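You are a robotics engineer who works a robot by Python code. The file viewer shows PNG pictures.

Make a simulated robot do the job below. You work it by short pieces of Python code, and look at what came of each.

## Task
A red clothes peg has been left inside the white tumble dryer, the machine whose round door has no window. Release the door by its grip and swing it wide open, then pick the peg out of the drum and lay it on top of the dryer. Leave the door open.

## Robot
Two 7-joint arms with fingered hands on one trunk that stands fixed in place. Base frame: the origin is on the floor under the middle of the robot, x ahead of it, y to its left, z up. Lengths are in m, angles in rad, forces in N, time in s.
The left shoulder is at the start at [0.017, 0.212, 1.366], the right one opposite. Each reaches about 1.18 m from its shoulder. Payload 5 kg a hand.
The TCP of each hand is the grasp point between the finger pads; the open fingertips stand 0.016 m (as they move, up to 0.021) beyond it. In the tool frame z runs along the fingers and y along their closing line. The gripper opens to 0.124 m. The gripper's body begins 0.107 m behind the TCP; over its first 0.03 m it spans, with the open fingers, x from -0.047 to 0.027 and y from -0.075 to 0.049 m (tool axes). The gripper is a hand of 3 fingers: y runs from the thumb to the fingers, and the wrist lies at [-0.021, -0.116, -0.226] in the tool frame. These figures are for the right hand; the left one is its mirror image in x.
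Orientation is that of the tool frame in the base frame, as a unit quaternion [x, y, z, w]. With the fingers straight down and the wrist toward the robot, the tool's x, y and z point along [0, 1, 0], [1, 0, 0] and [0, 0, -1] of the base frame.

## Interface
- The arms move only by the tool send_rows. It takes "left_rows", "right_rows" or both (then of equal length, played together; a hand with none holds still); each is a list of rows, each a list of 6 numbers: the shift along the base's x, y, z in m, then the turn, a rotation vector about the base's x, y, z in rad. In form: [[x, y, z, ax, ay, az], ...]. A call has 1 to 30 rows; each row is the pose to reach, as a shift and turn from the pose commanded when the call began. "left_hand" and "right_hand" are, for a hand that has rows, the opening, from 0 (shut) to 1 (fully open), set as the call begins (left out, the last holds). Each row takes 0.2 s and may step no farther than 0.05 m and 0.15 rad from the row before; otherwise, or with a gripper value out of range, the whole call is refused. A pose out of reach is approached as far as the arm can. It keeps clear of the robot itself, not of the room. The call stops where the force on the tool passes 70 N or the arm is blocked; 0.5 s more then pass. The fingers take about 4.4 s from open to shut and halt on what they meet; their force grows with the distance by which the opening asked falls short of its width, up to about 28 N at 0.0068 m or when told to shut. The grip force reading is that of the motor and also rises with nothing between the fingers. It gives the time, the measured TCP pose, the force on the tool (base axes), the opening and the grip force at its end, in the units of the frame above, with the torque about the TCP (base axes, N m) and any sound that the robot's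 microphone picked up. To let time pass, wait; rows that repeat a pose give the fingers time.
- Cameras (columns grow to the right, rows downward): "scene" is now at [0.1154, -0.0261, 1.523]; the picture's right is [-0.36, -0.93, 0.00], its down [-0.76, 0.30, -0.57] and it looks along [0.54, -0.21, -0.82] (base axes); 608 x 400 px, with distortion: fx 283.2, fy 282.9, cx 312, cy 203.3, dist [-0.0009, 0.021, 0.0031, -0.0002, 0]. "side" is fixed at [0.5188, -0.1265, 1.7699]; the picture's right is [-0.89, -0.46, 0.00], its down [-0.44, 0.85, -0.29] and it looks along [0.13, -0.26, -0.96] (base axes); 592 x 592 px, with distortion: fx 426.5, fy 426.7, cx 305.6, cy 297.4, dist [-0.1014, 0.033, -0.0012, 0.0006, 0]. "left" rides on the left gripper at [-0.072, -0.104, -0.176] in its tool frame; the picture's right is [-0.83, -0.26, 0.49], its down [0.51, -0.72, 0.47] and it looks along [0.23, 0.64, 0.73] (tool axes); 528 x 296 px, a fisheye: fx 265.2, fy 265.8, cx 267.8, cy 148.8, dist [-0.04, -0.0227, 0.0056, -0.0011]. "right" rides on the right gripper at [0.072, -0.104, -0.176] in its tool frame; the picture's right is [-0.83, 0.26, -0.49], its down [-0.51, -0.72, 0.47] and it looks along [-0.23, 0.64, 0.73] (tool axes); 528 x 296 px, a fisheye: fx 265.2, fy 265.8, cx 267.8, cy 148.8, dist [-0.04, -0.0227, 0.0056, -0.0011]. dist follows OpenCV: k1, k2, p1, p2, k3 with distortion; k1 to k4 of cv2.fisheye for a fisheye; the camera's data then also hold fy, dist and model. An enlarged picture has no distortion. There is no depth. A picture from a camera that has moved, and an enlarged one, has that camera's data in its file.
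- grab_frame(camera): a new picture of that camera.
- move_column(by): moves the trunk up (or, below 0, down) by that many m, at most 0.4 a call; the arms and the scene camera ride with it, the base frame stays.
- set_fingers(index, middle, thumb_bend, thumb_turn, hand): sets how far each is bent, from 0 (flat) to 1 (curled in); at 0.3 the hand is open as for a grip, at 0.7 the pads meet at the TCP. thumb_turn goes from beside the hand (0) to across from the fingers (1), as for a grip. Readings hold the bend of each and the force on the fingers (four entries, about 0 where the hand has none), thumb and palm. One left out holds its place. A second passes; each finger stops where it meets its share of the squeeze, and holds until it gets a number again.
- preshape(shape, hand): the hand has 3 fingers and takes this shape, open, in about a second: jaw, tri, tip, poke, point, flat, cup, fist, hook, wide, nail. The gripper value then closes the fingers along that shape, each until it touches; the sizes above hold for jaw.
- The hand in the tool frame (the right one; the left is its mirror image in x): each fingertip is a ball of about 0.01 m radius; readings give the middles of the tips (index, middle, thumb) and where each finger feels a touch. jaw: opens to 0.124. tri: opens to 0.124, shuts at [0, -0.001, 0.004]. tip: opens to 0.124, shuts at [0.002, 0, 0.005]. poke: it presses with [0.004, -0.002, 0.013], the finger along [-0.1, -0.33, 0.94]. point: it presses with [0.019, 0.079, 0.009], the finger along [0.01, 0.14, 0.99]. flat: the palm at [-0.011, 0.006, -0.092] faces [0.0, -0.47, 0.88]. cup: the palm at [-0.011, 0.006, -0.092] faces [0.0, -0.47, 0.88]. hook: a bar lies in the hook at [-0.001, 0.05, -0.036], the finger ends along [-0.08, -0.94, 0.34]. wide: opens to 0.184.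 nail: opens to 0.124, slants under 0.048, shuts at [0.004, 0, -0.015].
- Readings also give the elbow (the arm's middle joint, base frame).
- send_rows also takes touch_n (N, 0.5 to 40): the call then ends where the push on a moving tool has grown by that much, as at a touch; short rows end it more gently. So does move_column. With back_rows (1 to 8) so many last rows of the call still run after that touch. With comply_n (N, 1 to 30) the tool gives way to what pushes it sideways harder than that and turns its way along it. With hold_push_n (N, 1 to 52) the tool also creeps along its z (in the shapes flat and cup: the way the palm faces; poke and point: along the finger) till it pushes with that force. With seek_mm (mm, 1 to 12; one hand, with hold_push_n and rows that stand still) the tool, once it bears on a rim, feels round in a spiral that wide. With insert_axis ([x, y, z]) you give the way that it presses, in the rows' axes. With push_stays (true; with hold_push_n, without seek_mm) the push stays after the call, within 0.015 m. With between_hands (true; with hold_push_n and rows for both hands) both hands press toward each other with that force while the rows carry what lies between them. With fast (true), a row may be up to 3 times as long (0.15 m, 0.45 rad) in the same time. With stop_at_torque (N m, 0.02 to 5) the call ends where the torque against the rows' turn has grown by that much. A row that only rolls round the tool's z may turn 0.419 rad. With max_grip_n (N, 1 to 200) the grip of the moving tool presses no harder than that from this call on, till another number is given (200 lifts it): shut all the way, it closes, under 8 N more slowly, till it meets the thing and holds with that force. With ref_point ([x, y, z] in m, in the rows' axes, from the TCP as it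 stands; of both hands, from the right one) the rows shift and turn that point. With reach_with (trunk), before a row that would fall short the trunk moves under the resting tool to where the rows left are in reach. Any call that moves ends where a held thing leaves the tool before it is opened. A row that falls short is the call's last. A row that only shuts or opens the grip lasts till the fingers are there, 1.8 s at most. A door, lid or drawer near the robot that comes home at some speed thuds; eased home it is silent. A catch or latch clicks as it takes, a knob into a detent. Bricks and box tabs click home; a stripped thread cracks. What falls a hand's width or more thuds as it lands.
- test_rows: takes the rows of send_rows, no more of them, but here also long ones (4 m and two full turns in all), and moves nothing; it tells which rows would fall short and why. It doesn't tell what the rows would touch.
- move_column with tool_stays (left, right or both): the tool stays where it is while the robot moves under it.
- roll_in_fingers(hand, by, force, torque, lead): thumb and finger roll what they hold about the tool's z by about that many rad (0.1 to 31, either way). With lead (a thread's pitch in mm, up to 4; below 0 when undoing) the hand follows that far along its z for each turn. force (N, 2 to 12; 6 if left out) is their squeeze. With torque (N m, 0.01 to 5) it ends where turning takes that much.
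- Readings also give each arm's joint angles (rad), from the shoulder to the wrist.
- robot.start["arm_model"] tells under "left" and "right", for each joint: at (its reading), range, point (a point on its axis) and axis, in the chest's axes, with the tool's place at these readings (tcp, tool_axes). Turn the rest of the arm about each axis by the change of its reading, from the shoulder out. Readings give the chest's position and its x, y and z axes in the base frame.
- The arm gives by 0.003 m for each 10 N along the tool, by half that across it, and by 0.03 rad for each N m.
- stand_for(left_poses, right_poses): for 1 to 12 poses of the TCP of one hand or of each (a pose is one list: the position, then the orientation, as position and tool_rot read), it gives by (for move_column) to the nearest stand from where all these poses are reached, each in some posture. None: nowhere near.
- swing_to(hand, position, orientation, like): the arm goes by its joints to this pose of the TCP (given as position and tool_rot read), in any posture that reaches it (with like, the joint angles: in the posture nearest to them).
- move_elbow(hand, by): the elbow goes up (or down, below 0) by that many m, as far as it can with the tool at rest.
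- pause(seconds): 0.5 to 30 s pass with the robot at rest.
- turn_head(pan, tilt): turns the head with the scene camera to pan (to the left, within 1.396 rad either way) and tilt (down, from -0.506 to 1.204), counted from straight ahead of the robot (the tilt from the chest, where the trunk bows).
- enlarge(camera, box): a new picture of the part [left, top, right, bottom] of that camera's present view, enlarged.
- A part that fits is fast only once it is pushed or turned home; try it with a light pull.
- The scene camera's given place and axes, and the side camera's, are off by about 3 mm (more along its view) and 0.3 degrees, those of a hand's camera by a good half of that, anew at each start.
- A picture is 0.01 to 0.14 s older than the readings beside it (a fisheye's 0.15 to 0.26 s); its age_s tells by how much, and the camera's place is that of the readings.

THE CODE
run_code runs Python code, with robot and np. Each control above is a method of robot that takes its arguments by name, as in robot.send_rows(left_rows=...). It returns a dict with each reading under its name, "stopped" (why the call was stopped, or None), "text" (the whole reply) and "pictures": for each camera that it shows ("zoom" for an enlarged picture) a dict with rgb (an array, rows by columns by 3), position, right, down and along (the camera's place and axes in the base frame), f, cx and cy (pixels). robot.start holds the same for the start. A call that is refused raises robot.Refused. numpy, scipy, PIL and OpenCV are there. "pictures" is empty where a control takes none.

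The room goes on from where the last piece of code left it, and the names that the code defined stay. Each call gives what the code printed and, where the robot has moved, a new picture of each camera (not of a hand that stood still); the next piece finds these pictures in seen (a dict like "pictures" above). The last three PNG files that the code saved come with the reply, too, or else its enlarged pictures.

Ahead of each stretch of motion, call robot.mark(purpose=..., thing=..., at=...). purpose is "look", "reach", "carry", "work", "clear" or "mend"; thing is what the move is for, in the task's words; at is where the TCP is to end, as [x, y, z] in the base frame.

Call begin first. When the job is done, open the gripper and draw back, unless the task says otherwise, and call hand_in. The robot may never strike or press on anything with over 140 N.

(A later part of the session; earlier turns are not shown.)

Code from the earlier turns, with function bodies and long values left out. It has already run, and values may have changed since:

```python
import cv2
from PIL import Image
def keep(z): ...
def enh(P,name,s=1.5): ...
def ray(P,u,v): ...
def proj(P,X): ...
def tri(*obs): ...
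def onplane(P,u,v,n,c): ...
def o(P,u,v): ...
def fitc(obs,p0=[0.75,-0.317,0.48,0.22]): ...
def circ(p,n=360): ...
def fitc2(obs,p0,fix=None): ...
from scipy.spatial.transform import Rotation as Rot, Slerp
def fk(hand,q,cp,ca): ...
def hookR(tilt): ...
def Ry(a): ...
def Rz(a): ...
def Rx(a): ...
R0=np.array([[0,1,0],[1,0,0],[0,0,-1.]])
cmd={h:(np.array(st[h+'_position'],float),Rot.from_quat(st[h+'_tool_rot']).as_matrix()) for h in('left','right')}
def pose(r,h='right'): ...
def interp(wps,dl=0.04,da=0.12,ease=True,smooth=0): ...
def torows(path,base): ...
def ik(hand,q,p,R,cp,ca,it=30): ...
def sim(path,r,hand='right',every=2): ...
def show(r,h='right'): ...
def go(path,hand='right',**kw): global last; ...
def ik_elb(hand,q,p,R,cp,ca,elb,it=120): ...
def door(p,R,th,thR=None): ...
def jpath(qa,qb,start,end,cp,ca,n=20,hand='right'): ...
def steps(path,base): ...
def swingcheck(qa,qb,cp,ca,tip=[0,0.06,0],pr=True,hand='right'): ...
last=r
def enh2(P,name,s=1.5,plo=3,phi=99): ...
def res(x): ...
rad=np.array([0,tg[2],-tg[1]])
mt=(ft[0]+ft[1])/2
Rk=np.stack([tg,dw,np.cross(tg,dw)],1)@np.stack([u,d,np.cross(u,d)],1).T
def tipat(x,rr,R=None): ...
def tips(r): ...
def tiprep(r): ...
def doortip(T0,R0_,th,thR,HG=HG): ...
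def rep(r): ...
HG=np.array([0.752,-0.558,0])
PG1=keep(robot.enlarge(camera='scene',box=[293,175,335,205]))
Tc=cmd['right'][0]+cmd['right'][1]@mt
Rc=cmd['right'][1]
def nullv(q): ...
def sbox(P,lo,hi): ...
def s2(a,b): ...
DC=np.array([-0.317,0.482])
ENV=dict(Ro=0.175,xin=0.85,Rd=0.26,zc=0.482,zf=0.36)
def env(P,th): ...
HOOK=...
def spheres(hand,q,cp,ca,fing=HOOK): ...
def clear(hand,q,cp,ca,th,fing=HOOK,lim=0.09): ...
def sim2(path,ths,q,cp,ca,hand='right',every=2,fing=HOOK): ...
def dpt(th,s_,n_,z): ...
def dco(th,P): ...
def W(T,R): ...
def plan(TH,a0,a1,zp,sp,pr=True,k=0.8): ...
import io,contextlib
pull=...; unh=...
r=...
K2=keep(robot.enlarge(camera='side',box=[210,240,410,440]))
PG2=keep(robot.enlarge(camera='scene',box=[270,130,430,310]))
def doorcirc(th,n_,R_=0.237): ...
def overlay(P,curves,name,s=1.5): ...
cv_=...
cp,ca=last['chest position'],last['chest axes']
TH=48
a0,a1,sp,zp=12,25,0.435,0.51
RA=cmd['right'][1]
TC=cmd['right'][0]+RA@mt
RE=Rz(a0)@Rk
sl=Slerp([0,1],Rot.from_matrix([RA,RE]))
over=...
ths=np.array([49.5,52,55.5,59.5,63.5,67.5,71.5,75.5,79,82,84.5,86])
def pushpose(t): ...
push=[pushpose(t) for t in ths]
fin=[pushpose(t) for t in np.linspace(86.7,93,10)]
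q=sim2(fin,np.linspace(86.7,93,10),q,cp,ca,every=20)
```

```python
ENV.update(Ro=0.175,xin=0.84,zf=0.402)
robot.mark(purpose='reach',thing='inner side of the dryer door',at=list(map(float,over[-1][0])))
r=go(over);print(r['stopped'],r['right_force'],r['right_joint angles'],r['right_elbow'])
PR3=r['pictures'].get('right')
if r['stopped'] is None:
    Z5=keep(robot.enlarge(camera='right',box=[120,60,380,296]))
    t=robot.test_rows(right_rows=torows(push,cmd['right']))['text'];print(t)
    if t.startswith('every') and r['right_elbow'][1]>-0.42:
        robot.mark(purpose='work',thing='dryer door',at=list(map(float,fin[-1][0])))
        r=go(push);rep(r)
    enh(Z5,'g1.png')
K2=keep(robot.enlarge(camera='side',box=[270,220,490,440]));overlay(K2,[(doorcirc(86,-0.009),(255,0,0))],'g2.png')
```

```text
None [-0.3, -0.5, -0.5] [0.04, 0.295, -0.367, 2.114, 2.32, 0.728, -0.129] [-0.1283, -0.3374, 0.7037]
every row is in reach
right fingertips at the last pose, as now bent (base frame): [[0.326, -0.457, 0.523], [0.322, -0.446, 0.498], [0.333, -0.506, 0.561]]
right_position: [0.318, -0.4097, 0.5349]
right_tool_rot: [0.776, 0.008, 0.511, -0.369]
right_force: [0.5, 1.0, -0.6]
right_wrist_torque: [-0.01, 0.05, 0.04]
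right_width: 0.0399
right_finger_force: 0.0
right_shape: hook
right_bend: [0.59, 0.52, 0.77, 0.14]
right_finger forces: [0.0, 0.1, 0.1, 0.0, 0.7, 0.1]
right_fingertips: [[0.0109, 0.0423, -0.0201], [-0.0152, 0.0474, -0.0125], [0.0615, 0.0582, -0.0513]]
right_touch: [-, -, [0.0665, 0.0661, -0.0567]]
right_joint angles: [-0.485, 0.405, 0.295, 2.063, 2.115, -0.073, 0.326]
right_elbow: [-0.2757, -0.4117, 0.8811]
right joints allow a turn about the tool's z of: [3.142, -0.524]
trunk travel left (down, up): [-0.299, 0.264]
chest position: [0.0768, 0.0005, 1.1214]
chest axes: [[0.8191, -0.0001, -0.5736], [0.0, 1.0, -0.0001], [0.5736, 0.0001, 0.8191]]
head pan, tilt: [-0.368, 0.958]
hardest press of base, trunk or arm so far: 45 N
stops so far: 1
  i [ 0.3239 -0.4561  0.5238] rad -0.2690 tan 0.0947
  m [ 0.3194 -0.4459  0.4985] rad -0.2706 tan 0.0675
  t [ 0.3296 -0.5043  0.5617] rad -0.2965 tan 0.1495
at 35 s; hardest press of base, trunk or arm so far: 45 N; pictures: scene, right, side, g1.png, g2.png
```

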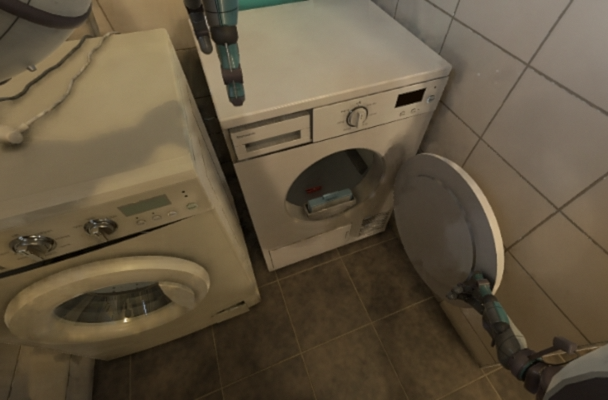

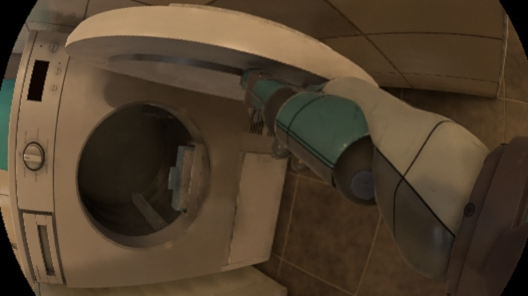

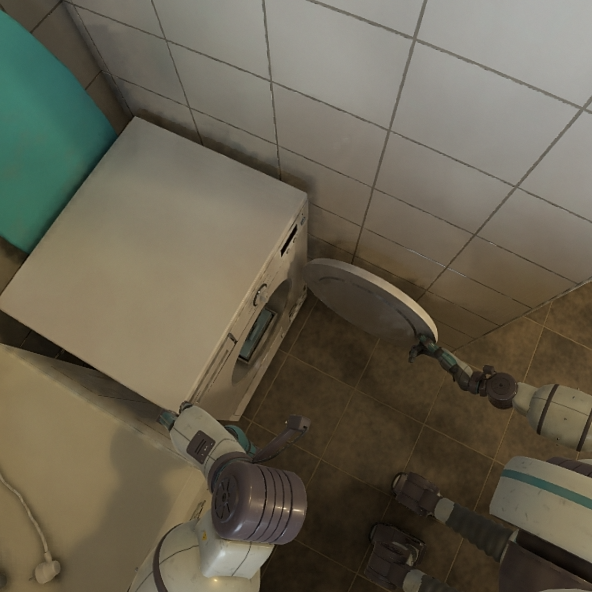

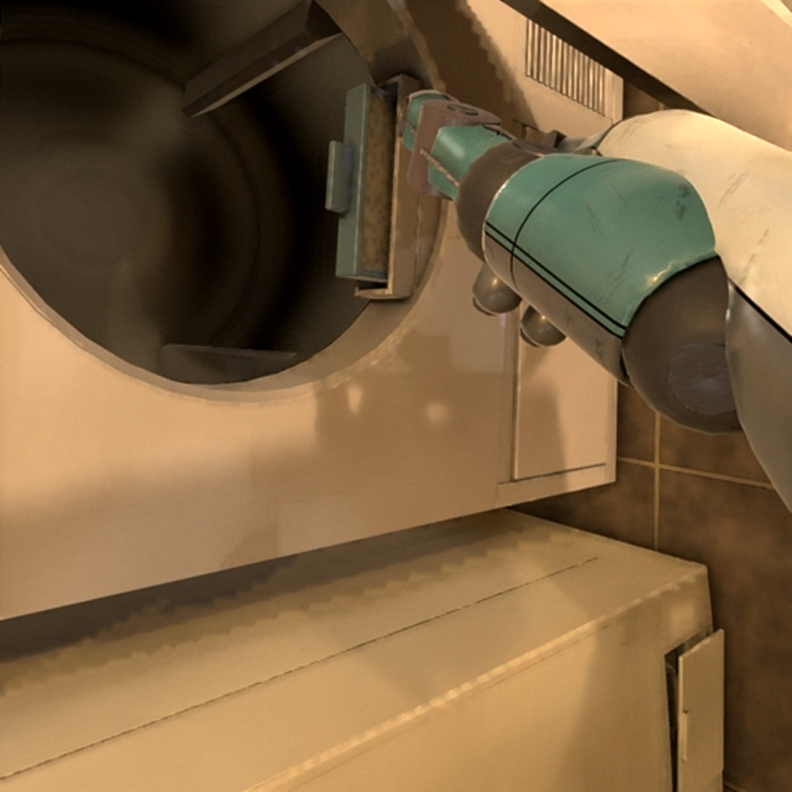

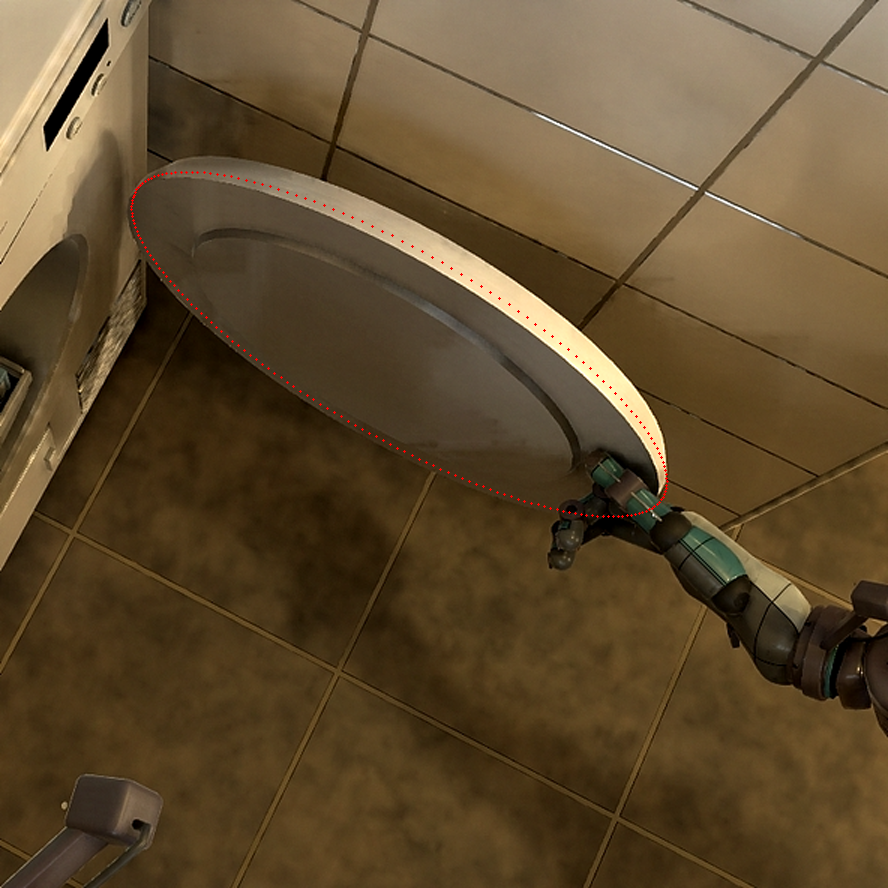

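```python
cp,ca=last['chest position'],last['chest axes']
ths=np.linspace(86.65,95,14)
fin=[pushpose(t) for t in ths]
q=sim2(fin,ths,last['right_joint angles'],cp,ca,every=6)
t=robot.test_rows(right_rows=torows(fin,cmd['right']))['text'];print(t)
if t.startswith('every'):
    robot.mark(purpose='work',thing='dryer door',at=list(map(float,fin[-1][0])))
    r=go(fin,touch_n=6);rep(r)
K2=keep(robot.enlarge(camera='side',box=[270,220,490,440]));overlay(K2,[(doorcirc(95,-0.009),(255,0,0))],'g2.png')
Z6=keep(robot.enlarge(camera='right',box=[60,100,230,280]));enh(Z6,'g1.png')
PG3=keep(robot.enlarge(camera='scene',box=[280,142,395,228]))
def enhg(P,name,g=0.55,s=1.5):
    im=(P['rgb'].astype(float)/255)**g;im=im/np.percentile(im,99.5)
    Image.fromarray(cv2.resize((np.clip(im,0,1)*255).astype(np.uint8),None,fx=s,fy=s,interpolation=cv2.INTER_CUBIC)).save(name)
enhg(PG3,'g3.png');enhg(Z6,'g1.png')
```

```text
0 [ 0.32 -0.42  0.53] [-0.47  0.39  0.32  2.04  2.11 -0.12  0.31] e0.000 elb [-0.28 -0.4   0.87] door:fing -0.002
6 [ 0.31 -0.45  0.53] [-0.47  0.38  0.38  2.    2.14 -0.21  0.3 ] e0.000 elb [-0.28 -0.4   0.87] door:fing -0.003
12 [ 0.31 -0.48  0.53] [-0.46  0.39  0.44  1.95  2.16 -0.29  0.29] e0.000 elb [-0.27 -0.41  0.87] wall:fore0.00 0.073 door:fing -0.003
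13 [ 0.31 -0.48  0.53] [-0.46  0.39  0.45  1.94  2.17 -0.31  0.29] e0.000 elb [-0.27 -0.41  0.87] wall:fore0.00 0.068 door:fing -0.003
every row is in reach
right fingertips at the last pose, as now bent (base frame): [[0.315, -0.525, 0.523], [0.311, -0.515, 0.498], [0.324, -0.573, 0.561]]
right_position: [0.3069, -0.4796, 0.5341]
right_tool_rot: [0.775, 0.026, 0.503, -0.382]
right_force: [-0.6, 0.2, -0.4]
right_wrist_torque: [-0.01, -0.02, 0.01]
right_width: 0.0399
right_finger_force: 0.0
right_shape: hook
right_bend: [0.59, 0.52, 0.78, 0.13]
right_finger forces: [0.0, 0.1, 0.1, 0.0, 0.3, 0.0]
right_fingertips: [[0.0109, 0.0423, -0.0201], [-0.0152, 0.0474, -0.0125], [0.0622, 0.0593, -0.0513]]
right_joint angles: [-0.471, 0.41, 0.438, 1.95, 2.197, -0.284, 0.279]
right_elbow: [-0.2715, -0.4155, 0.8766]
right joints allow a turn about the tool's z of: [3.142, -0.698]
trunk travel left (down, up): [-0.299, 0.264]
chest position: [0.078, -0.0001, 1.1201]
chest axes: [[0.8188, 0.0, -0.5741], [0.0, 1.0, 0.0], [0.5741, 0.0, 0.8188]]
head pan, tilt: [-0.368, 0.958]
hardest press of base, trunk or arm so far: 45 N
stops so far: 1
  i [ 0.315  -0.5257  0.5229] rad -0.3324 tan 0.1235
  m [ 0.31   -0.5156  0.4977] rad -0.3340 tan 0.0964
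  t [ 0.3238 -0.5746  0.5606] rad -0.3606 tan 0.1785
at 38 s; hardest press of base, trunk or arm so far: 45 N; pictures: scene, right, side, g2.png, g3.png, g1.png
```

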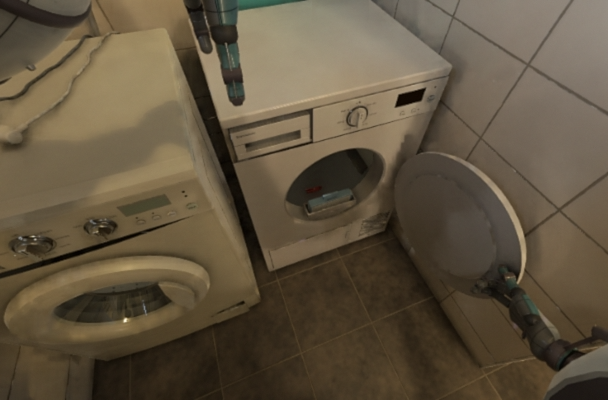

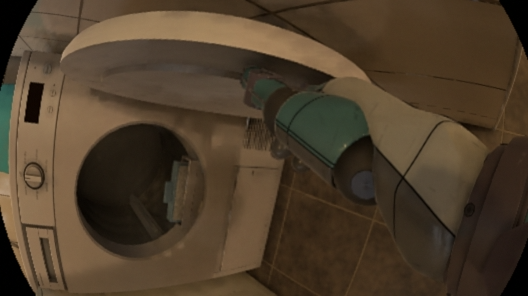

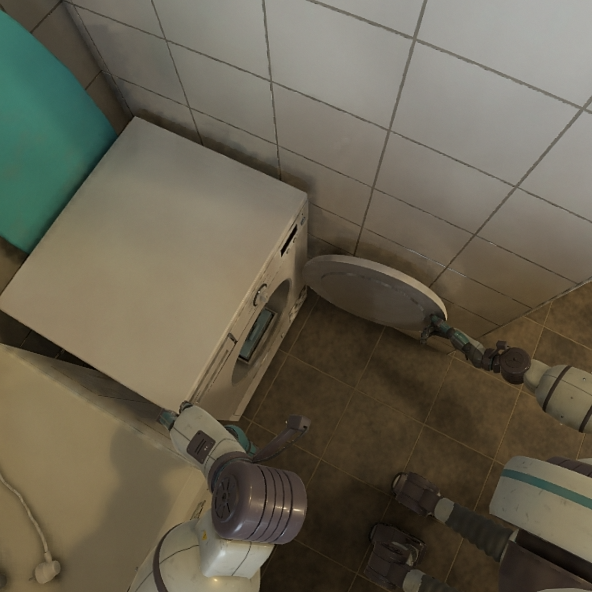

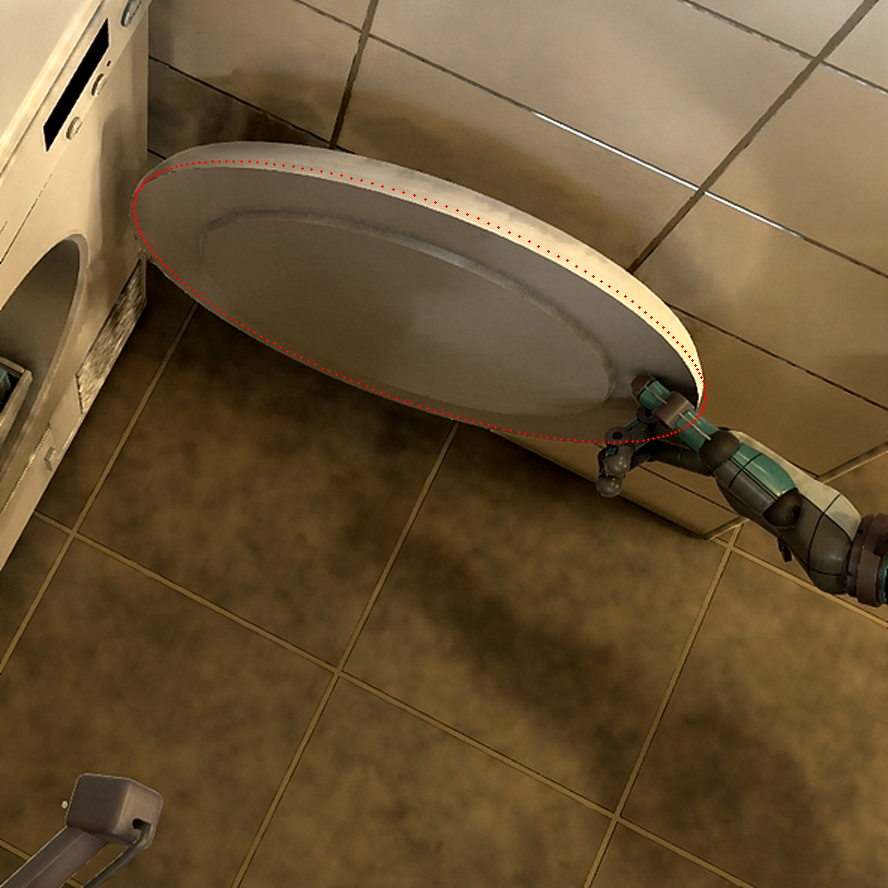

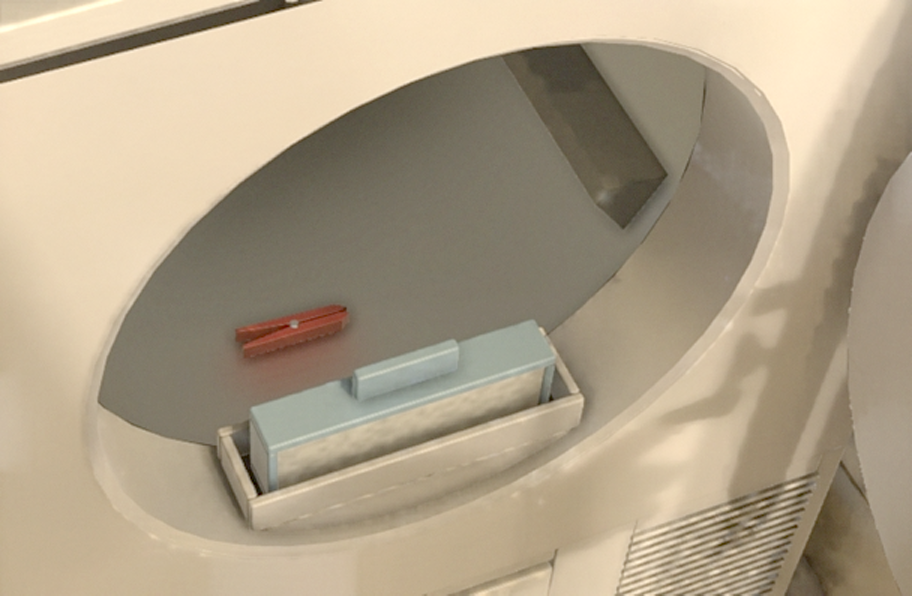

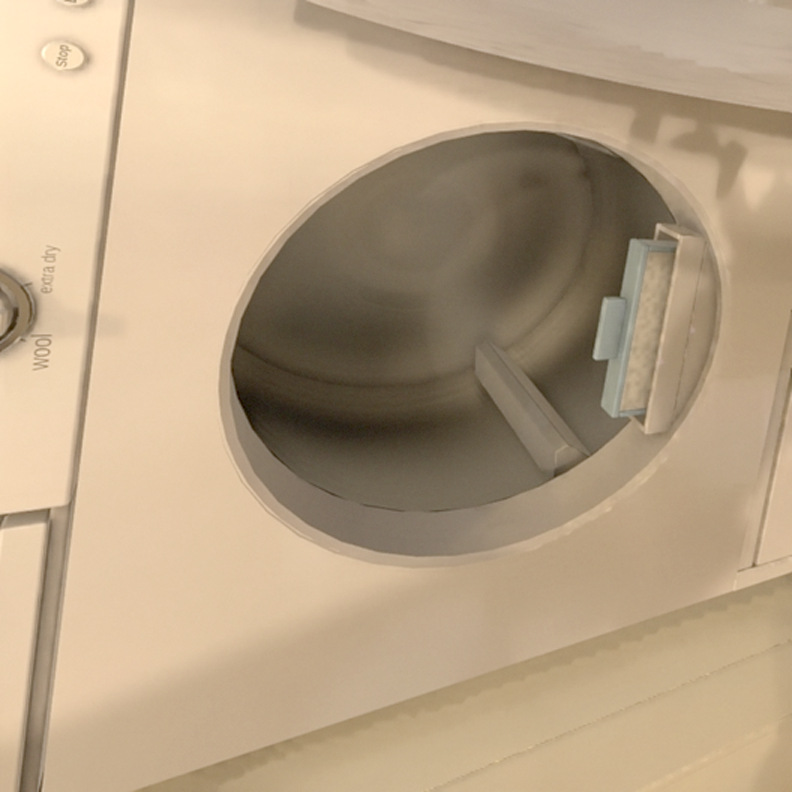

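```python
print('filter FL',tri(o(PG3,270,447),o(Z6,614,416),o(Z5,356,277)))
print('filter FR',tri(o(PG3,554,357),o(Z6,640,240),o(Z5,367,85)))
print('filter BL',tri(o(PG3,250,408),o(Z6,601,406),o(Z5,336,275)))
print('filter BR',tri(o(PG3,533,320),o(Z6,629,239),o(Z5,348,91)))
print('handle L',tri(o(PG3,356,374),o(Z6,595,358),o(Z5,328,209)))
print('handle R',tri(o(PG3,456,342),o(Z6,604,298),o(Z5,332,142)))
for z in (0.21,0.225,0.24,0.255,0.27):
    a=onplane(*o(PG1,457,270),[0,0,1],z);e1=onplane(*o(PG1,300,313),[0,0,1],z);e2=onplane(*o(PG1,610,230),[0,0,1],z)
    print(z,a,e1,e2,np.linalg.norm(e1-e2))
L=tri(o(PG3,624,229),o(Z5,343,33));print('lifter base',L,np.hypot(*(L[0][1:]-DC)))
L=tri(o(PG3,597,205),o(Z5,308,44));print('lifter top',L,np.hypot(*(L[0][1:]-DC)))
L=tri(o(Z6,476,347),o(Z5,164,346));print('lifter2 back top',L,np.hypot(*(L[0][1:]-DC)))
L=tri(o(Z6,556,450),o(Z5,296,353));print('lifter2 front top',L,np.hypot(*(L[0][1:]-DC)))
for x in (1.2,1.23,1.26):
    a=onplane(*o(Z5,192,117),[1,0,0],x);print(a,np.hypot(*(a[1:]-DC)))
print(fitc2([o(Z6,*p) for p in [(232,370),(262,272),(350,185),(440,140),(540,131)]]+[o(PG3,*p) for p in [(100,390),(160,265),(300,140),(480,60),(620,42),(700,62)]]+[o(Z5,*p) for p in [(0,252),(80,340),(200,383)]],[0.77,-0.317,0.482,0.177]))
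print(fitc2([o(Z6,*p) for p in [(250,440),(320,495),(420,511),(520,492),(600,447),(660,200)]]+[o(PG3,*p) for p in [(110,412),(190,441),(580,310),(660,220),(702,120)]],[0.84,-0.317,0.482,0.177]))
```

```text
filter FL (array([ 0.79  , -0.2323,  0.3839]), [0.001, 0.0007, 0.0014])
filter FR (array([ 0.7918, -0.4028,  0.385 ]), [0.0035, 0.0049, 0.0015])
filter BL (array([ 0.8155, -0.2326,  0.3871]), [0.0012, 0.0002, 0.0011])
filter BR (array([ 0.8148, -0.4006,  0.3882]), [0.0017, 0.0014, 0.0005])
handle L (array([ 0.8028, -0.2874,  0.4072]), [0.0007, 0.0005, 0.0007])
handle R (array([ 0.8027, -0.3458,  0.4082]), [0.001, 0.0008, 0.0003])
0.21 [ 0.9891 -0.3262  0.21  ] [ 0.9904 -0.2875  0.21  ] [ 0.9872 -0.3641  0.21  ] 0.07667338419180374
0.225 [ 0.9782 -0.3219  0.225 ] [ 0.9795 -0.2837  0.225 ] [ 0.9764 -0.3592  0.225 ] 0.07555970087343719
0.24 [ 0.9673 -0.3175  0.24  ] [ 0.9686 -0.2799  0.24  ] [ 0.9655 -0.3543  0.24  ] 0.07444601755507071
0.255 [ 0.9564 -0.3131  0.255 ] [ 0.9577 -0.2761  0.255 ] [ 0.9546 -0.3494  0.255 ] 0.07333233423670424
0.27 [ 0.9455 -0.3088  0.27  ] [ 0.9468 -0.2723  0.27  ] [ 0.9438 -0.3445  0.27  ] 0.07221865091833773
lifter base (array([ 0.8766, -0.4903,  0.3591]), [0.0012, 0.0012]) 0.2124352227776088
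lifter top (array([ 0.8672, -0.46  ,  0.4024]), [0.0024, 0.0024]) 0.16365788423196212
lifter2 back top (array([ 1.1935, -0.1593,  0.3994]), [0.0015, 0.0015]) 0.17803828901924335
lifter2 front top (array([ 0.8652, -0.1642,  0.3984]), [0.0044, 0.0044]) 0.17418775633781666
[ 1.2    -0.4697  0.386 ] 0.18042123756685546
[ 1.23   -0.4801  0.3754] 0.19481580688861627
[ 1.26   -0.4904  0.3649] 0.20926224516480044
(array([ 0.7639, -0.3164,  0.4839,  0.1789]), array([-0.0055,  0.0005, -0.0012,  0.0035,  0.001 ,  0.    , -0.0009, -0.0013, -0.0021, -0.0012, -0.0017,  0.0033,  0.008 , -0.0077]))
(array([ 0.834 , -0.3175,  0.4871,  0.1796]), array([ 0.0007,  0.0012, -0.0033, -0.0018,  0.0002, -0.0005,  0.003 ,  0.002 ,  0.0016,  0.0006, -0.0018]))
at 38 s; hardest press of base, trunk or arm so far: 45 N; pictures: none, as the robot has not moved
```

```python
ENV.update(Ro=0.177,xin=0.837,zf=0.409,Rd=0.215,zc=0.483)
def chest(x,z,pitch):
    a=np.radians(pitch);return [x,0,z],[[np.cos(a),0,-np.sin(a)],[0,1,0],[np.sin(a),0,np.cos(a)]]
PINCH=[([0.004,0.022,0.003],.012),([0.005,0.05,-0.035],.014),([-0.02,0.06,-0.02],.014),([0,-0.022,0.003],.012),([0.003,-0.04,-0.04],.015),([0.005,-0.04,-0.09],.022)]
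PEG=np.array([0.938,-0.306,0.285])
print(last['left_joint angles'],last['left_elbow'])
for ch in (chest(0.085,0.97,38),chest(0.125,0.97,50)):
    print(ch[0])
    for elb in ([0.6,0.35,1.0],[0.7,0.3,0.7],[0.3,0.3,0.7]):
        q,e,pts=ik_elb('left',last['left_joint angles'],*pose(last,'left'),*ch,elb)
        print(' L',np.round(q,2),'%.3f'%e,np.round(pts[3],2),clear('left',q,*ch,95,PINCH,0.15))
    for elb in ([0.4,-0.25,0.4],[0.4,-0.4,0.5],[0.4,-0.6,0.7]):
      for tl in (0,10):
        q,e,pts=ik_elb('right',[0.9,0.3,0.2,1.0,1.5,-0.6,0],PEG,Ry(-tl)@R0,*ch,elb)
        print(' R',tl,np.round(q,2),'%.3f'%e,np.round(pts[3],2),clear('right',q,*ch,95,[],0.15))
Rp=R0.copy()
qq=list(Rot.from_matrix(Rp).as_quat())
print(robot.stand_for(right_poses=[[*PEG,*qq],[0.9,-0.31,0.87,*qq]])['text'])
```

```text
[2.046, 0.396, -1.066, 2.117, 0.983, -2.012, 1.396] [0.5439, 0.3668, 1.0653]
[0.085, 0, 0.97]
 L [ 2.41  0.38 -1.06  1.96  1.26 -2.01  1.39] 0.009 [0.55 0.36 1.05] radiator:upper 0.129
 L [ 2.38  0.37 -1.03  1.96  1.23 -2.01  1.38] 0.048 [0.55 0.35 1.04] washer:upper 0.144 radiator:upper 0.135
 L [ 2.39  0.37 -1.03  1.96  1.24 -2.01  1.38] 0.041 [0.55 0.35 1.04] washer:upper 0.146 radiator:upper 0.134
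 R 0 [ 1.24  0.07  0.16  0.92  0.11 -0.87 -0.23] 0.000 [ 0.39 -0.25  0.58] dryer:cam 0.065 filter:palm 0.009
 R 10 [ 1.15  0.06  0.18  1.02  0.18 -0.7  -0.29] 0.000 [ 0.35 -0.25  0.55] dryer:cam 0.059 filter:palm -0.010
 R 0 [ 1.27  0.32 -0.38  0.92  0.4  -0.8   0.13] 0.000 [ 0.39 -0.35  0.6 ] dryer:cam 0.065 filter:palm 0.009 knob:fore0.14 0.145 door:fore0.18 0.133
 R 10 [ 1.18  0.36 -0.4   1.02  0.34 -0.62  0.22] 0.000 [ 0.35 -0.37  0.58] dryer:cam 0.059 filter:palm -0.010 door:fore0.18 0.130
 R 0 [ 1.59  0.57 -1.36  0.92  0.79 -0.56  0.67] 0.000 [ 0.44 -0.44  0.71] wall:upper 0.148 dryer:fore0.14 0.019 filter:palm 0.009 knob:fore0.18 0.098 door:upper 0.063
 R 10 [ 1.56  0.62 -1.41  1.02  0.39 -0.44  1.08] 0.000 [ 0.42 -0.46  0.71] wall:upper 0.125 dryer:fore0.14 0.047 filter:palm -0.010 knob:fore0.18 0.127 door:upper 0.043
[0.125, 0, 0.97]
 L [ 2.67  0.4  -1.08  2.03  1.34 -2.01  1.48] 0.008 [0.58 0.37 1.07] radiator:upper 0.133
 L [ 2.66  0.39 -1.06  2.03  1.33 -2.01  1.48] 0.035 [0.58 0.36 1.06] radiator:upper 0.136
 L [ 2.66  0.39 -1.06  2.03  1.33 -2.01  1.48] 0.029 [0.58 0.36 1.07] radiator:upper 0.136
 R 0 [ 1.35  0.07  0.16  1.09  0.12 -0.94 -0.22] 0.000 [ 0.39 -0.25  0.55] dryer:cam 0.065 filter:palm 0.009
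 R 10 [ 1.26  0.05  0.19  1.17  0.18 -0.76 -0.28] 0.000 [ 0.35 -0.24  0.53] dryer:cam 0.059 filter:palm -0.010
 R 0 [ 1.37  0.35 -0.35  1.09  0.37 -0.86  0.16] 0.000 [ 0.39 -0.37  0.57] dryer:cam 0.065 filter:palm 0.009 door:fore0.18 0.127
 R 10 [ 1.29  0.38 -0.36  1.17  0.3  -0.67  0.25] 0.000 [ 0.35 -0.38  0.56] dryer:cam 0.059 filter:palm -0.010 door:fore0.22 0.124
 R 0 [ 1.74  0.65 -1.31  1.09  0.68 -0.62  0.77] 0.000 [ 0.45 -0.47  0.7 ] wall:upper 0.114 dryer:fore0.14 0.014 filter:palm 0.009 knob:fore0.18 0.104 door:upper 0.029
 R 10 [ 1.71  0.7  -1.37  1.17  0.3  -0.51  1.15] 0.000 [ 0.43 -0.49  0.7 ] wall:upper 0.096 dryer:fore0.14 0.042 filter:palm -0.010 knob:fore0.18 0.131 door:upper 0.012
by: -0.2
at 38 s; hardest press of base, trunk or arm so far: 45 N; pictures: scene, side
```

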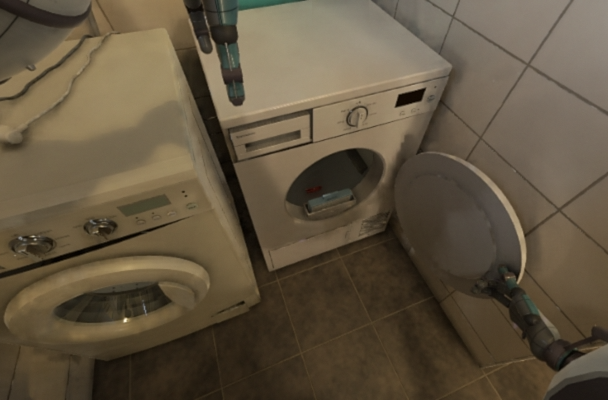

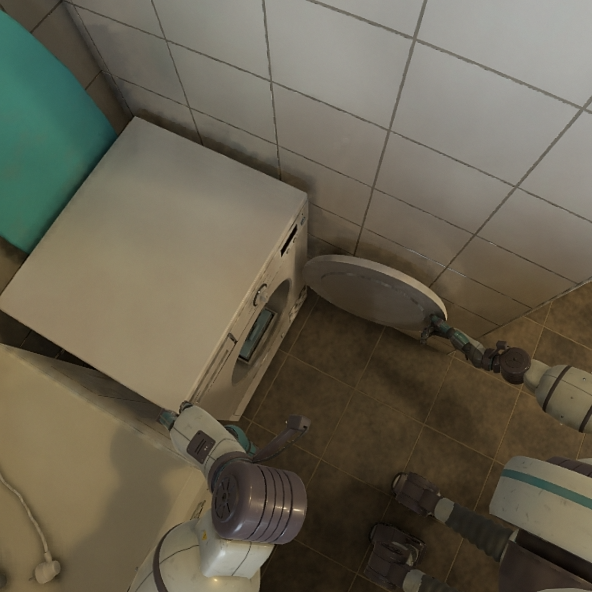

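```python
_env=env
def env(P,th):
    out=_env(P,th)
    out['filter']=np.minimum.reduce([sbox(P,[0.786,-0.404,0.28],[0.819,-0.23,0.389]),sbox(P,[0.797,-0.348,0.28],[0.812,-0.285,0.41]),sbox(P,[0.775,-0.42,0.28],[0.83,-0.215,0.36])])
    return out
cp,ca=last['chest position'],last['chest axes']
Rin=Ry(-40)@R0;Pin=np.array([0.68,-0.31,0.48])
sl=Slerp([0,1],Rot.from_matrix([cmd['right'][1],Rin]))
path=interp([cmd['right'],(cmd['right'][0]+[0.03,0.05,0],sl(0.08).as_matrix()),(Pin,Rin)],dl=0.035,da=0.11,smooth=2)
q=sim2(path,95,last['right_joint angles'],cp,ca,every=1)
print(len(path),steps(path,cmd['right']),robot.test_rows(right_rows=torows(path,cmd['right']))['text'])
for f in np.linspace(0.2,1,5):
    ch=chest(0.078+0.04*f,1.12-0.17*f,35+14*f)
    q=sim2([(Pin,Rin)],95,q,*ch,fing=PINCH)
pin=interp([(Pin,Rin),(np.array([0.86,-0.308,0.465]),Ry(-33)@R0),(np.array([0.925,-0.306,0.42]),Ry(-20)@R0),(np.array([0.938,-0.306,0.33]),Ry(-5)@R0),(PEG,R0)],dl=0.03,smooth=1)
q=sim2(pin,95,q,*ch,fing=PINCH,every=1)
```

```text
0 [ 0.32 -0.46  0.53] [-0.46  0.41  0.4   1.98  2.16 -0.23  0.25] e0.000 elb [-0.27 -0.41  0.87] wall:fore0.00 0.084 door:fing 0.016
1 [ 0.33 -0.44  0.53] [-0.44  0.43  0.36  2.    2.1  -0.16  0.22] e0.000 elb [-0.26 -0.42  0.87] door:fing 0.037
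2 [ 0.35 -0.43  0.53] [-0.42  0.47  0.3   2.02  2.04 -0.07  0.19] e0.000 elb [-0.25 -0.44  0.86] door:fing 0.054
3 [ 0.37 -0.42  0.53] [-0.39  0.53  0.24  2.03  1.99  0.03  0.16] e0.000 elb [-0.23 -0.46  0.86] door:fing 0.062
4 [ 0.4  -0.41  0.52] [-0.36  0.62  0.17  2.03  1.97  0.14  0.11] e0.000 elb [-0.21 -0.49  0.86] door:fing 0.065
5 [ 0.42 -0.4   0.52] [-0.32  0.7   0.09  2.03  1.98  0.25  0.04] e0.000 elb [-0.18 -0.52  0.86] door:fing 0.070
6 [ 0.44 -0.39  0.52] [-0.26  0.76  0.01  2.02  2.    0.34 -0.05] e0.000 elb [-0.15 -0.54  0.86] door:fing 0.075
7 [ 0.46 -0.39  0.51] [-0.2   0.81 -0.06  2.01  2.03  0.4  -0.16] e0.000 elb [-0.12 -0.56  0.85] wall:fore0.22 0.088 door:fing 0.082
8 [ 0.48 -0.38  0.51] [-0.13  0.84 -0.13  2.    2.05  0.46 -0.27] e0.000 elb [-0.1  -0.57  0.85] wall:fore0.22 0.082 door:fing 0.089
9 [ 0.5  -0.37  0.51] [-0.05  0.86 -0.2   1.98  2.07  0.5  -0.38] e0.000 elb [-0.07 -0.57  0.84] wall:fore0.22 0.080
10 [ 0.52 -0.37  0.5 ] [ 0.02  0.88 -0.26  1.97  2.08  0.53 -0.49] e0.000 elb [-0.05 -0.57  0.83] wall:fore0.36 0.083
11 [ 0.54 -0.36  0.5 ] [ 0.1   0.88 -0.32  1.95  2.09  0.55 -0.61] e0.000 elb [-0.03 -0.57  0.82] wall:fore0.36 0.070
12 [ 0.56 -0.35  0.5 ] [ 0.18  0.88 -0.37  1.92  2.1   0.57 -0.72] e0.000 elb [-0.01 -0.57  0.81] wall:fore0.36 0.061
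13 [ 0.59 -0.34  0.49] [ 0.25  0.87 -0.42  1.9   2.1   0.58 -0.82] e0.000 elb [ 0.01 -0.57  0.8 ] wall:fore0.36 0.057 door:fore0.14 0.087
14 [ 0.61 -0.34  0.49] [ 0.32  0.86 -0.47  1.87  2.09  0.59 -0.93] e0.000 elb [ 0.03 -0.56  0.79] wall:upper 0.053 door:fore0.18 0.082
15 [ 0.63 -0.33  0.49] [ 0.39  0.84 -0.52  1.84  2.09  0.59 -1.03] e0.000 elb [ 0.05 -0.56  0.78] wall:upper 0.046 door:fore0.18 0.077
16 [ 0.65 -0.32  0.48] [ 0.45  0.83 -0.56  1.8   2.08  0.59 -1.13] e0.000 elb [ 0.07 -0.55  0.77] wall:upper 0.043 door:fore0.22 0.075
17 [ 0.67 -0.32  0.48] [ 0.5   0.81 -0.6   1.77  2.06  0.59 -1.22] e0.000 elb [ 0.09 -0.55  0.76] wall:upper 0.044 door:fore0.22 0.072
18 [ 0.68 -0.31  0.48] [ 0.54  0.8  -0.62  1.74  2.06  0.58 -1.27] e0.000 elb [ 0.1  -0.54  0.76] wall:upper 0.047 door:fore0.22 0.071
19 (np.float64(0.024948451179759554), 0.10945299689131054) every row is in reach
right fingertips at the last pose, as now bent (base frame): [[0.701, -0.298, 0.524], [0.71, -0.324, 0.521], [0.693, -0.247, 0.56]]
0 [ 0.68 -0.31  0.48] [ 0.57  0.85 -0.61  1.84  2.16  0.61 -1.35] e0.000 elb [ 0.1  -0.56  0.74] wall:upper 0.030 door:fore0.22 0.061
0 [ 0.68 -0.31  0.48] [ 0.6   0.9  -0.59  1.93  2.25  0.65 -1.42] e0.000 elb [ 0.11 -0.57  0.72] wall:upper 0.013 door:fore0.22 0.052
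0 [ 0.68 -0.31  0.48] [ 0.64  0.95 -0.57  2.02  2.33  0.69 -1.47] e0.000 elb [ 0.11 -0.59  0.71] wall:upper -0.003 door:fore0.22 0.042
0 [ 0.68 -0.31  0.48] [ 0.67  1.   -0.55  2.1   2.4   0.73 -1.52] e0.000 elb [ 0.12 -0.6   0.69] wall:upper -0.018 door:fore0.22 0.034
0 [ 0.68 -0.31  0.48] [ 0.71  1.05 -0.52  2.18  2.47  0.77 -1.55] e0.000 elb [ 0.12 -0.62  0.68] wall:upper -0.032 door:fore0.22 0.026
0 [ 0.7  -0.31  0.48] [ 0.76  1.04 -0.54  2.15  2.52  0.76 -1.59] e0.000 elb [ 0.14 -0.61  0.67] wall:upper -0.027 door:fore0.22 0.026
1 [ 0.72 -0.31  0.48] [ 0.84  1.02 -0.57  2.11  2.6   0.75 -1.64] e0.000 elb [ 0.16 -0.61  0.67] wall:upper -0.022 filter:fing 0.084 door:fore0.30 0.018
2 [ 0.75 -0.31  0.47] [ 0.92  0.99 -0.6   2.05  2.67  0.73 -1.7 ] e0.000 elb [ 0.18 -0.6   0.66] wall:upper -0.015 dryer:palm 0.082 filter:fing 0.067 door:fore0.36 0.003
3 [ 0.78 -0.31  0.47] [ 1.01  0.97 -0.64  2.    2.75  0.72 -1.75] e0.000 elb [ 0.2  -0.59  0.65] wall:upper -0.007 dryer:palm 0.077 filter:fing 0.046 door:fore0.36 -0.016
4 [ 0.81 -0.31  0.47] [ 1.09  0.94 -0.67  1.94  2.82  0.71 -1.81] e0.000 elb [ 0.23 -0.59  0.65] wall:upper 0.001 dryer:palm 0.072 filter:fing 0.033 door:fore0.36 -0.026
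5 [ 0.83 -0.31  0.47] [ 1.18  0.93 -0.75  1.87  2.86  0.7  -1.82] e0.006 elb [ 0.25 -0.58  0.66] wall:upper 0.005 dryer:palm 0.070 filter:fing 0.031 door:fore0.36 -0.027
6 [ 0.86 -0.31  0.46] [ 1.36  0.96 -0.93  1.8   2.86  0.7  -1.74] e0.035 elb [ 0.29 -0.59  0.68] wall:upper 0.001 dryer:palm 0.072 filter:fing 0.041 door:fore0.36 -0.034
7 [ 0.89 -0.31  0.45] [ 1.7   0.99 -1.35  1.72  2.86  0.72 -1.58] e0.134 elb [ 0.36 -0.59  0.75] wall:upper -0.004 dryer:fore0.00 0.045 filter:fing 0.057 door:fore0.36 -0.045
8 [ 0.91 -0.31  0.43] [ 2.11  0.93 -1.87  1.63  2.86  0.7  -1.34] e0.216 elb [ 0.43 -0.57  0.82] wall:upper 0.013 dryer:fore0.00 0.022 filter:fing 0.066 knob:fore0.14 0.073 door:fore0.36 0.004
9 [ 0.92 -0.31  0.41] [ 2.51  0.65 -2.56  1.54  2.86  0.64 -0.78] e0.204 elb [ 0.52 -0.49  0.93] dryer:fore0.06 0.005 filter:fing 0.059 knob:fore0.14 0.005 door:fore0.22 0.082
10 [ 0.93 -0.31  0.38] [ 2.53  0.57 -2.57  1.47  2.86  0.56 -0.71] e0.283 elb [ 0.55 -0.45  0.95] dryer:fore0.06 -0.031 knob:fore0.18 -0.040
11 [ 0.93 -0.31  0.36] [ 2.52  0.49 -2.57  1.41  2.86  0.48 -0.67] e0.367 elb [ 0.56 -0.42  0.95] dryer:fore0.06 -0.048 knob:fore0.18 -0.066
12 [ 0.94 -0.31  0.33] [ 2.53  0.42 -2.57  1.36  2.86  0.4  -0.57] e0.441 elb [ 0.58 -0.39  0.95] dryer:fore0.06 -0.068 knob:fore0.18 -0.067
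13 [ 0.94 -0.31  0.3 ] [ 2.53  0.36 -2.57  1.32  2.86  0.33 -0.46] e0.476 elb [ 0.59 -0.36  0.95] dryer:fore0.06 -0.079 knob:fore0.22 -0.053
14 [ 0.94 -0.31  0.28] [ 2.51  0.34 -2.57  1.27  2.86  0.28 -0.38] e0.479 elb [ 0.59 -0.35  0.94] dryer:fore0.14 -0.086 knob:fore0.22 -0.048
at 38 s; hardest press of base, trunk or arm so far: 45 N; pictures: scene, side
```

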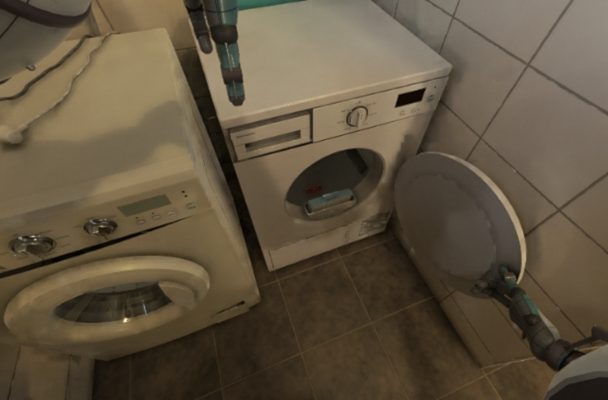

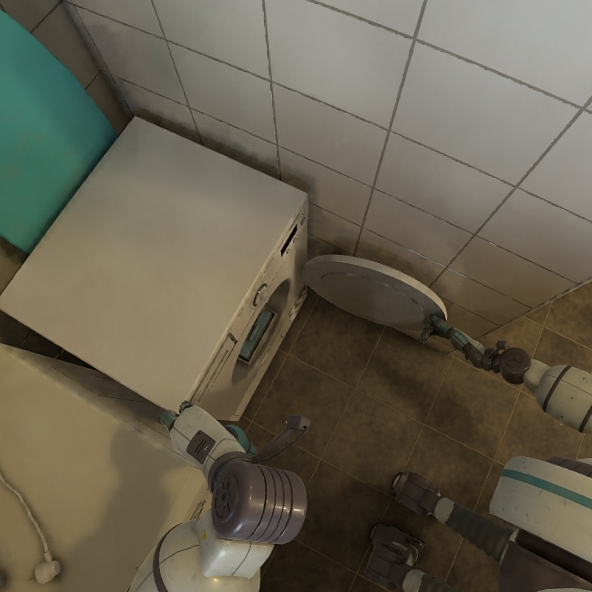

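```python
Rin=Ry(-25)@R0;Pin=np.array([0.69,-0.305,0.475])
q0=np.array(last['right_joint angles'])
def swing2(qa,qb,cp,ca,th=95,fing=HOOK,hand='right'):
    for t in np.linspace(0,1,11):
        q=np.array(qa)+(np.array(qb)-qa)*t;p,T,pts,_=fk(hand,q,cp,ca)
        print(round(t,1),np.round(p,3),'elb',np.round(pts[3],2),clear(hand,q,cp,ca,th,fing))
    swingcheck(qa,qb,cp,ca,pr=False,hand=hand)
qin,e,pts=ik_elb('right',[0.5,0.3,0,1.8,0.4,-0.4,0],Pin,Rin,cp,ca,[0.05,-0.37,0.65]);print(qin,e,pts[3])
swing2(q0,qin,cp,ca)
q=qin
for f in np.linspace(0.2,1,5):
    ch=chest(0.078+0.04*f,1.12-0.17*f,35+14*f)
    q=sim2([(Pin,Rin)],95,q,*ch,fing=PINCH)
pin=interp([(Pin,Rin),(np.array([0.85,-0.306,0.455]),Ry(-25)@R0),(np.array([0.92,-0.306,0.405]),Ry(-17)@R0),(np.array([0.938,-0.306,0.33]),Ry(-4)@R0),(PEG,R0)],dl=0.03,smooth=1)
q=sim2(pin,95,q,*ch,fing=PINCH,every=1)
```

```text
[ 0.4333  0.3356 -0.0503  1.7934  0.1068 -0.5181  0.2424] 4.985867082512016e-16 [ 0.0494 -0.3677  0.6571]
0.0 [ 0.307 -0.479  0.533] elb [-0.27 -0.42  0.88] wall:fore0.00 0.068 door:fing -0.002
0.1 [ 0.336 -0.444  0.512] elb [-0.25 -0.41  0.84] wall:fore0.00 0.081 door:fing 0.036
0.2 [ 0.367 -0.411  0.491] elb [-0.23 -0.41  0.81] door:palm 0.065
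0.3 [ 0.399 -0.382  0.472] elb [-0.2  -0.4   0.78] door:fore0.00 0.086
0.4 [ 0.432 -0.357  0.456] elb [-0.17 -0.4   0.75] door:fore0.00 0.079
0.5 [ 0.468 -0.337  0.443] elb [-0.14 -0.39  0.73] door:fore0.00 0.088
0.6 [ 0.507 -0.322  0.435] elb [-0.1  -0.39  0.71] 
0.7 [ 0.549 -0.312  0.433] elb [-0.07 -0.38  0.69] 
0.8 [ 0.594 -0.306  0.438] elb [-0.03 -0.38  0.68] 
0.9 [ 0.641 -0.304  0.451] elb [ 0.01 -0.37  0.66] 
1.0 [ 0.69  -0.305  0.475] elb [ 0.05 -0.37  0.66] dryer:fing 0.078
dev 0.08735678850714478 sink 0.04239374183696254
0 [ 0.69 -0.3   0.48] [ 0.46  0.35 -0.04  1.88  0.12 -0.59  0.25] e0.000 elb [ 0.05 -0.38  0.63] 
0 [ 0.69 -0.3   0.48] [ 0.5   0.37 -0.02  1.97  0.13 -0.66  0.26] e0.000 elb [ 0.05 -0.38  0.59] 
0 [ 0.69 -0.3   0.48] [ 0.54  0.39 -0.    2.05  0.15 -0.74  0.27] e0.000 elb [ 0.06 -0.39  0.56] 
0 [ 0.69 -0.3   0.48] [ 0.59  0.41  0.01  2.12  0.16 -0.81  0.28] e0.000 elb [ 0.06 -0.4   0.53] 
0 [ 0.69 -0.3   0.48] [ 0.64  0.43  0.03  2.2   0.18 -0.89  0.29] e0.000 elb [ 0.07 -0.41  0.5 ] 
0 [ 0.71 -0.31  0.47] [ 0.68  0.42  0.02  2.16  0.19 -0.89  0.28] e0.000 elb [ 0.09 -0.41  0.5 ] filter:fing 0.085
1 [ 0.73 -0.31  0.47] [ 0.74  0.42 -0.    2.1   0.19 -0.88  0.28] e0.000 elb [ 0.12 -0.41  0.5 ] dryer:palm 0.083 filter:fing 0.067
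2 [ 0.76 -0.31  0.47] [ 0.8   0.42 -0.03  2.04  0.19 -0.88  0.27] e0.000 elb [ 0.14 -0.4   0.5 ] dryer:palm 0.076 filter:fing 0.053
3 [ 0.79 -0.31  0.46] [ 0.86  0.41 -0.05  1.97  0.19 -0.87  0.26] e0.000 elb [ 0.17 -0.4   0.5 ] dryer:palm 0.069 filter:fing 0.037
4 [ 0.82 -0.31  0.46] [ 0.92  0.4  -0.07  1.9   0.2  -0.85  0.25] e0.000 elb [ 0.2 -0.4  0.5] dryer:palm 0.069 filter:fing 0.025
5 [ 0.84 -0.31  0.45] [ 0.97  0.39 -0.09  1.83  0.2  -0.83  0.24] e0.000 elb [ 0.22 -0.39  0.5 ] dryer:palm 0.065 filter:fing 0.022
6 [ 0.87 -0.31  0.44] [ 1.04  0.39 -0.11  1.75  0.22 -0.84  0.23] e0.000 elb [ 0.25 -0.39  0.5 ] dryer:fore0.00 0.042 filter:fing 0.030
7 [ 0.89 -0.31  0.42] [ 1.1   0.38 -0.14  1.65  0.23 -0.86  0.21] e0.000 elb [ 0.27 -0.38  0.51] dryer:fore0.00 0.022 filter:fing 0.033 knob:fore0.00 0.087
8 [ 0.91 -0.31  0.41] [ 1.16  0.37 -0.16  1.56  0.25 -0.86  0.2 ] e0.000 elb [ 0.3  -0.38  0.52] dryer:fore0.00 0.015 filter:fing 0.040
9 [ 0.92 -0.31  0.38] [ 1.22  0.36 -0.19  1.46  0.27 -0.89  0.18] e0.000 elb [ 0.32 -0.37  0.53] dryer:fore0.00 0.019 filter:fing 0.047
10 [ 0.93 -0.31  0.36] [ 1.27  0.35 -0.22  1.36  0.3  -0.92  0.16] e0.000 elb [ 0.34 -0.37  0.53] dryer:fore0.00 0.033 filter:fing 0.048
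11 [ 0.94 -0.31  0.33] [ 1.32  0.33 -0.24  1.25  0.32 -0.94  0.13] e0.000 elb [ 0.36 -0.36  0.54] dryer:fing 0.043 filter:fing 0.049
12 [ 0.94 -0.31  0.3 ] [ 1.34  0.32 -0.25  1.17  0.33 -0.93  0.11] e0.000 elb [ 0.38 -0.35  0.55] dryer:fing 0.019 filter:palm 0.041
13 [ 0.94 -0.31  0.28] [ 1.36  0.31 -0.26  1.11  0.33 -0.91  0.1 ] e0.000 elb [ 0.38 -0.35  0.55] dryer:fing 0.001 filter:palm 0.033
at 38 s; hardest press of base, trunk or arm so far: 45 N; pictures: none, as the robot has not moved
```

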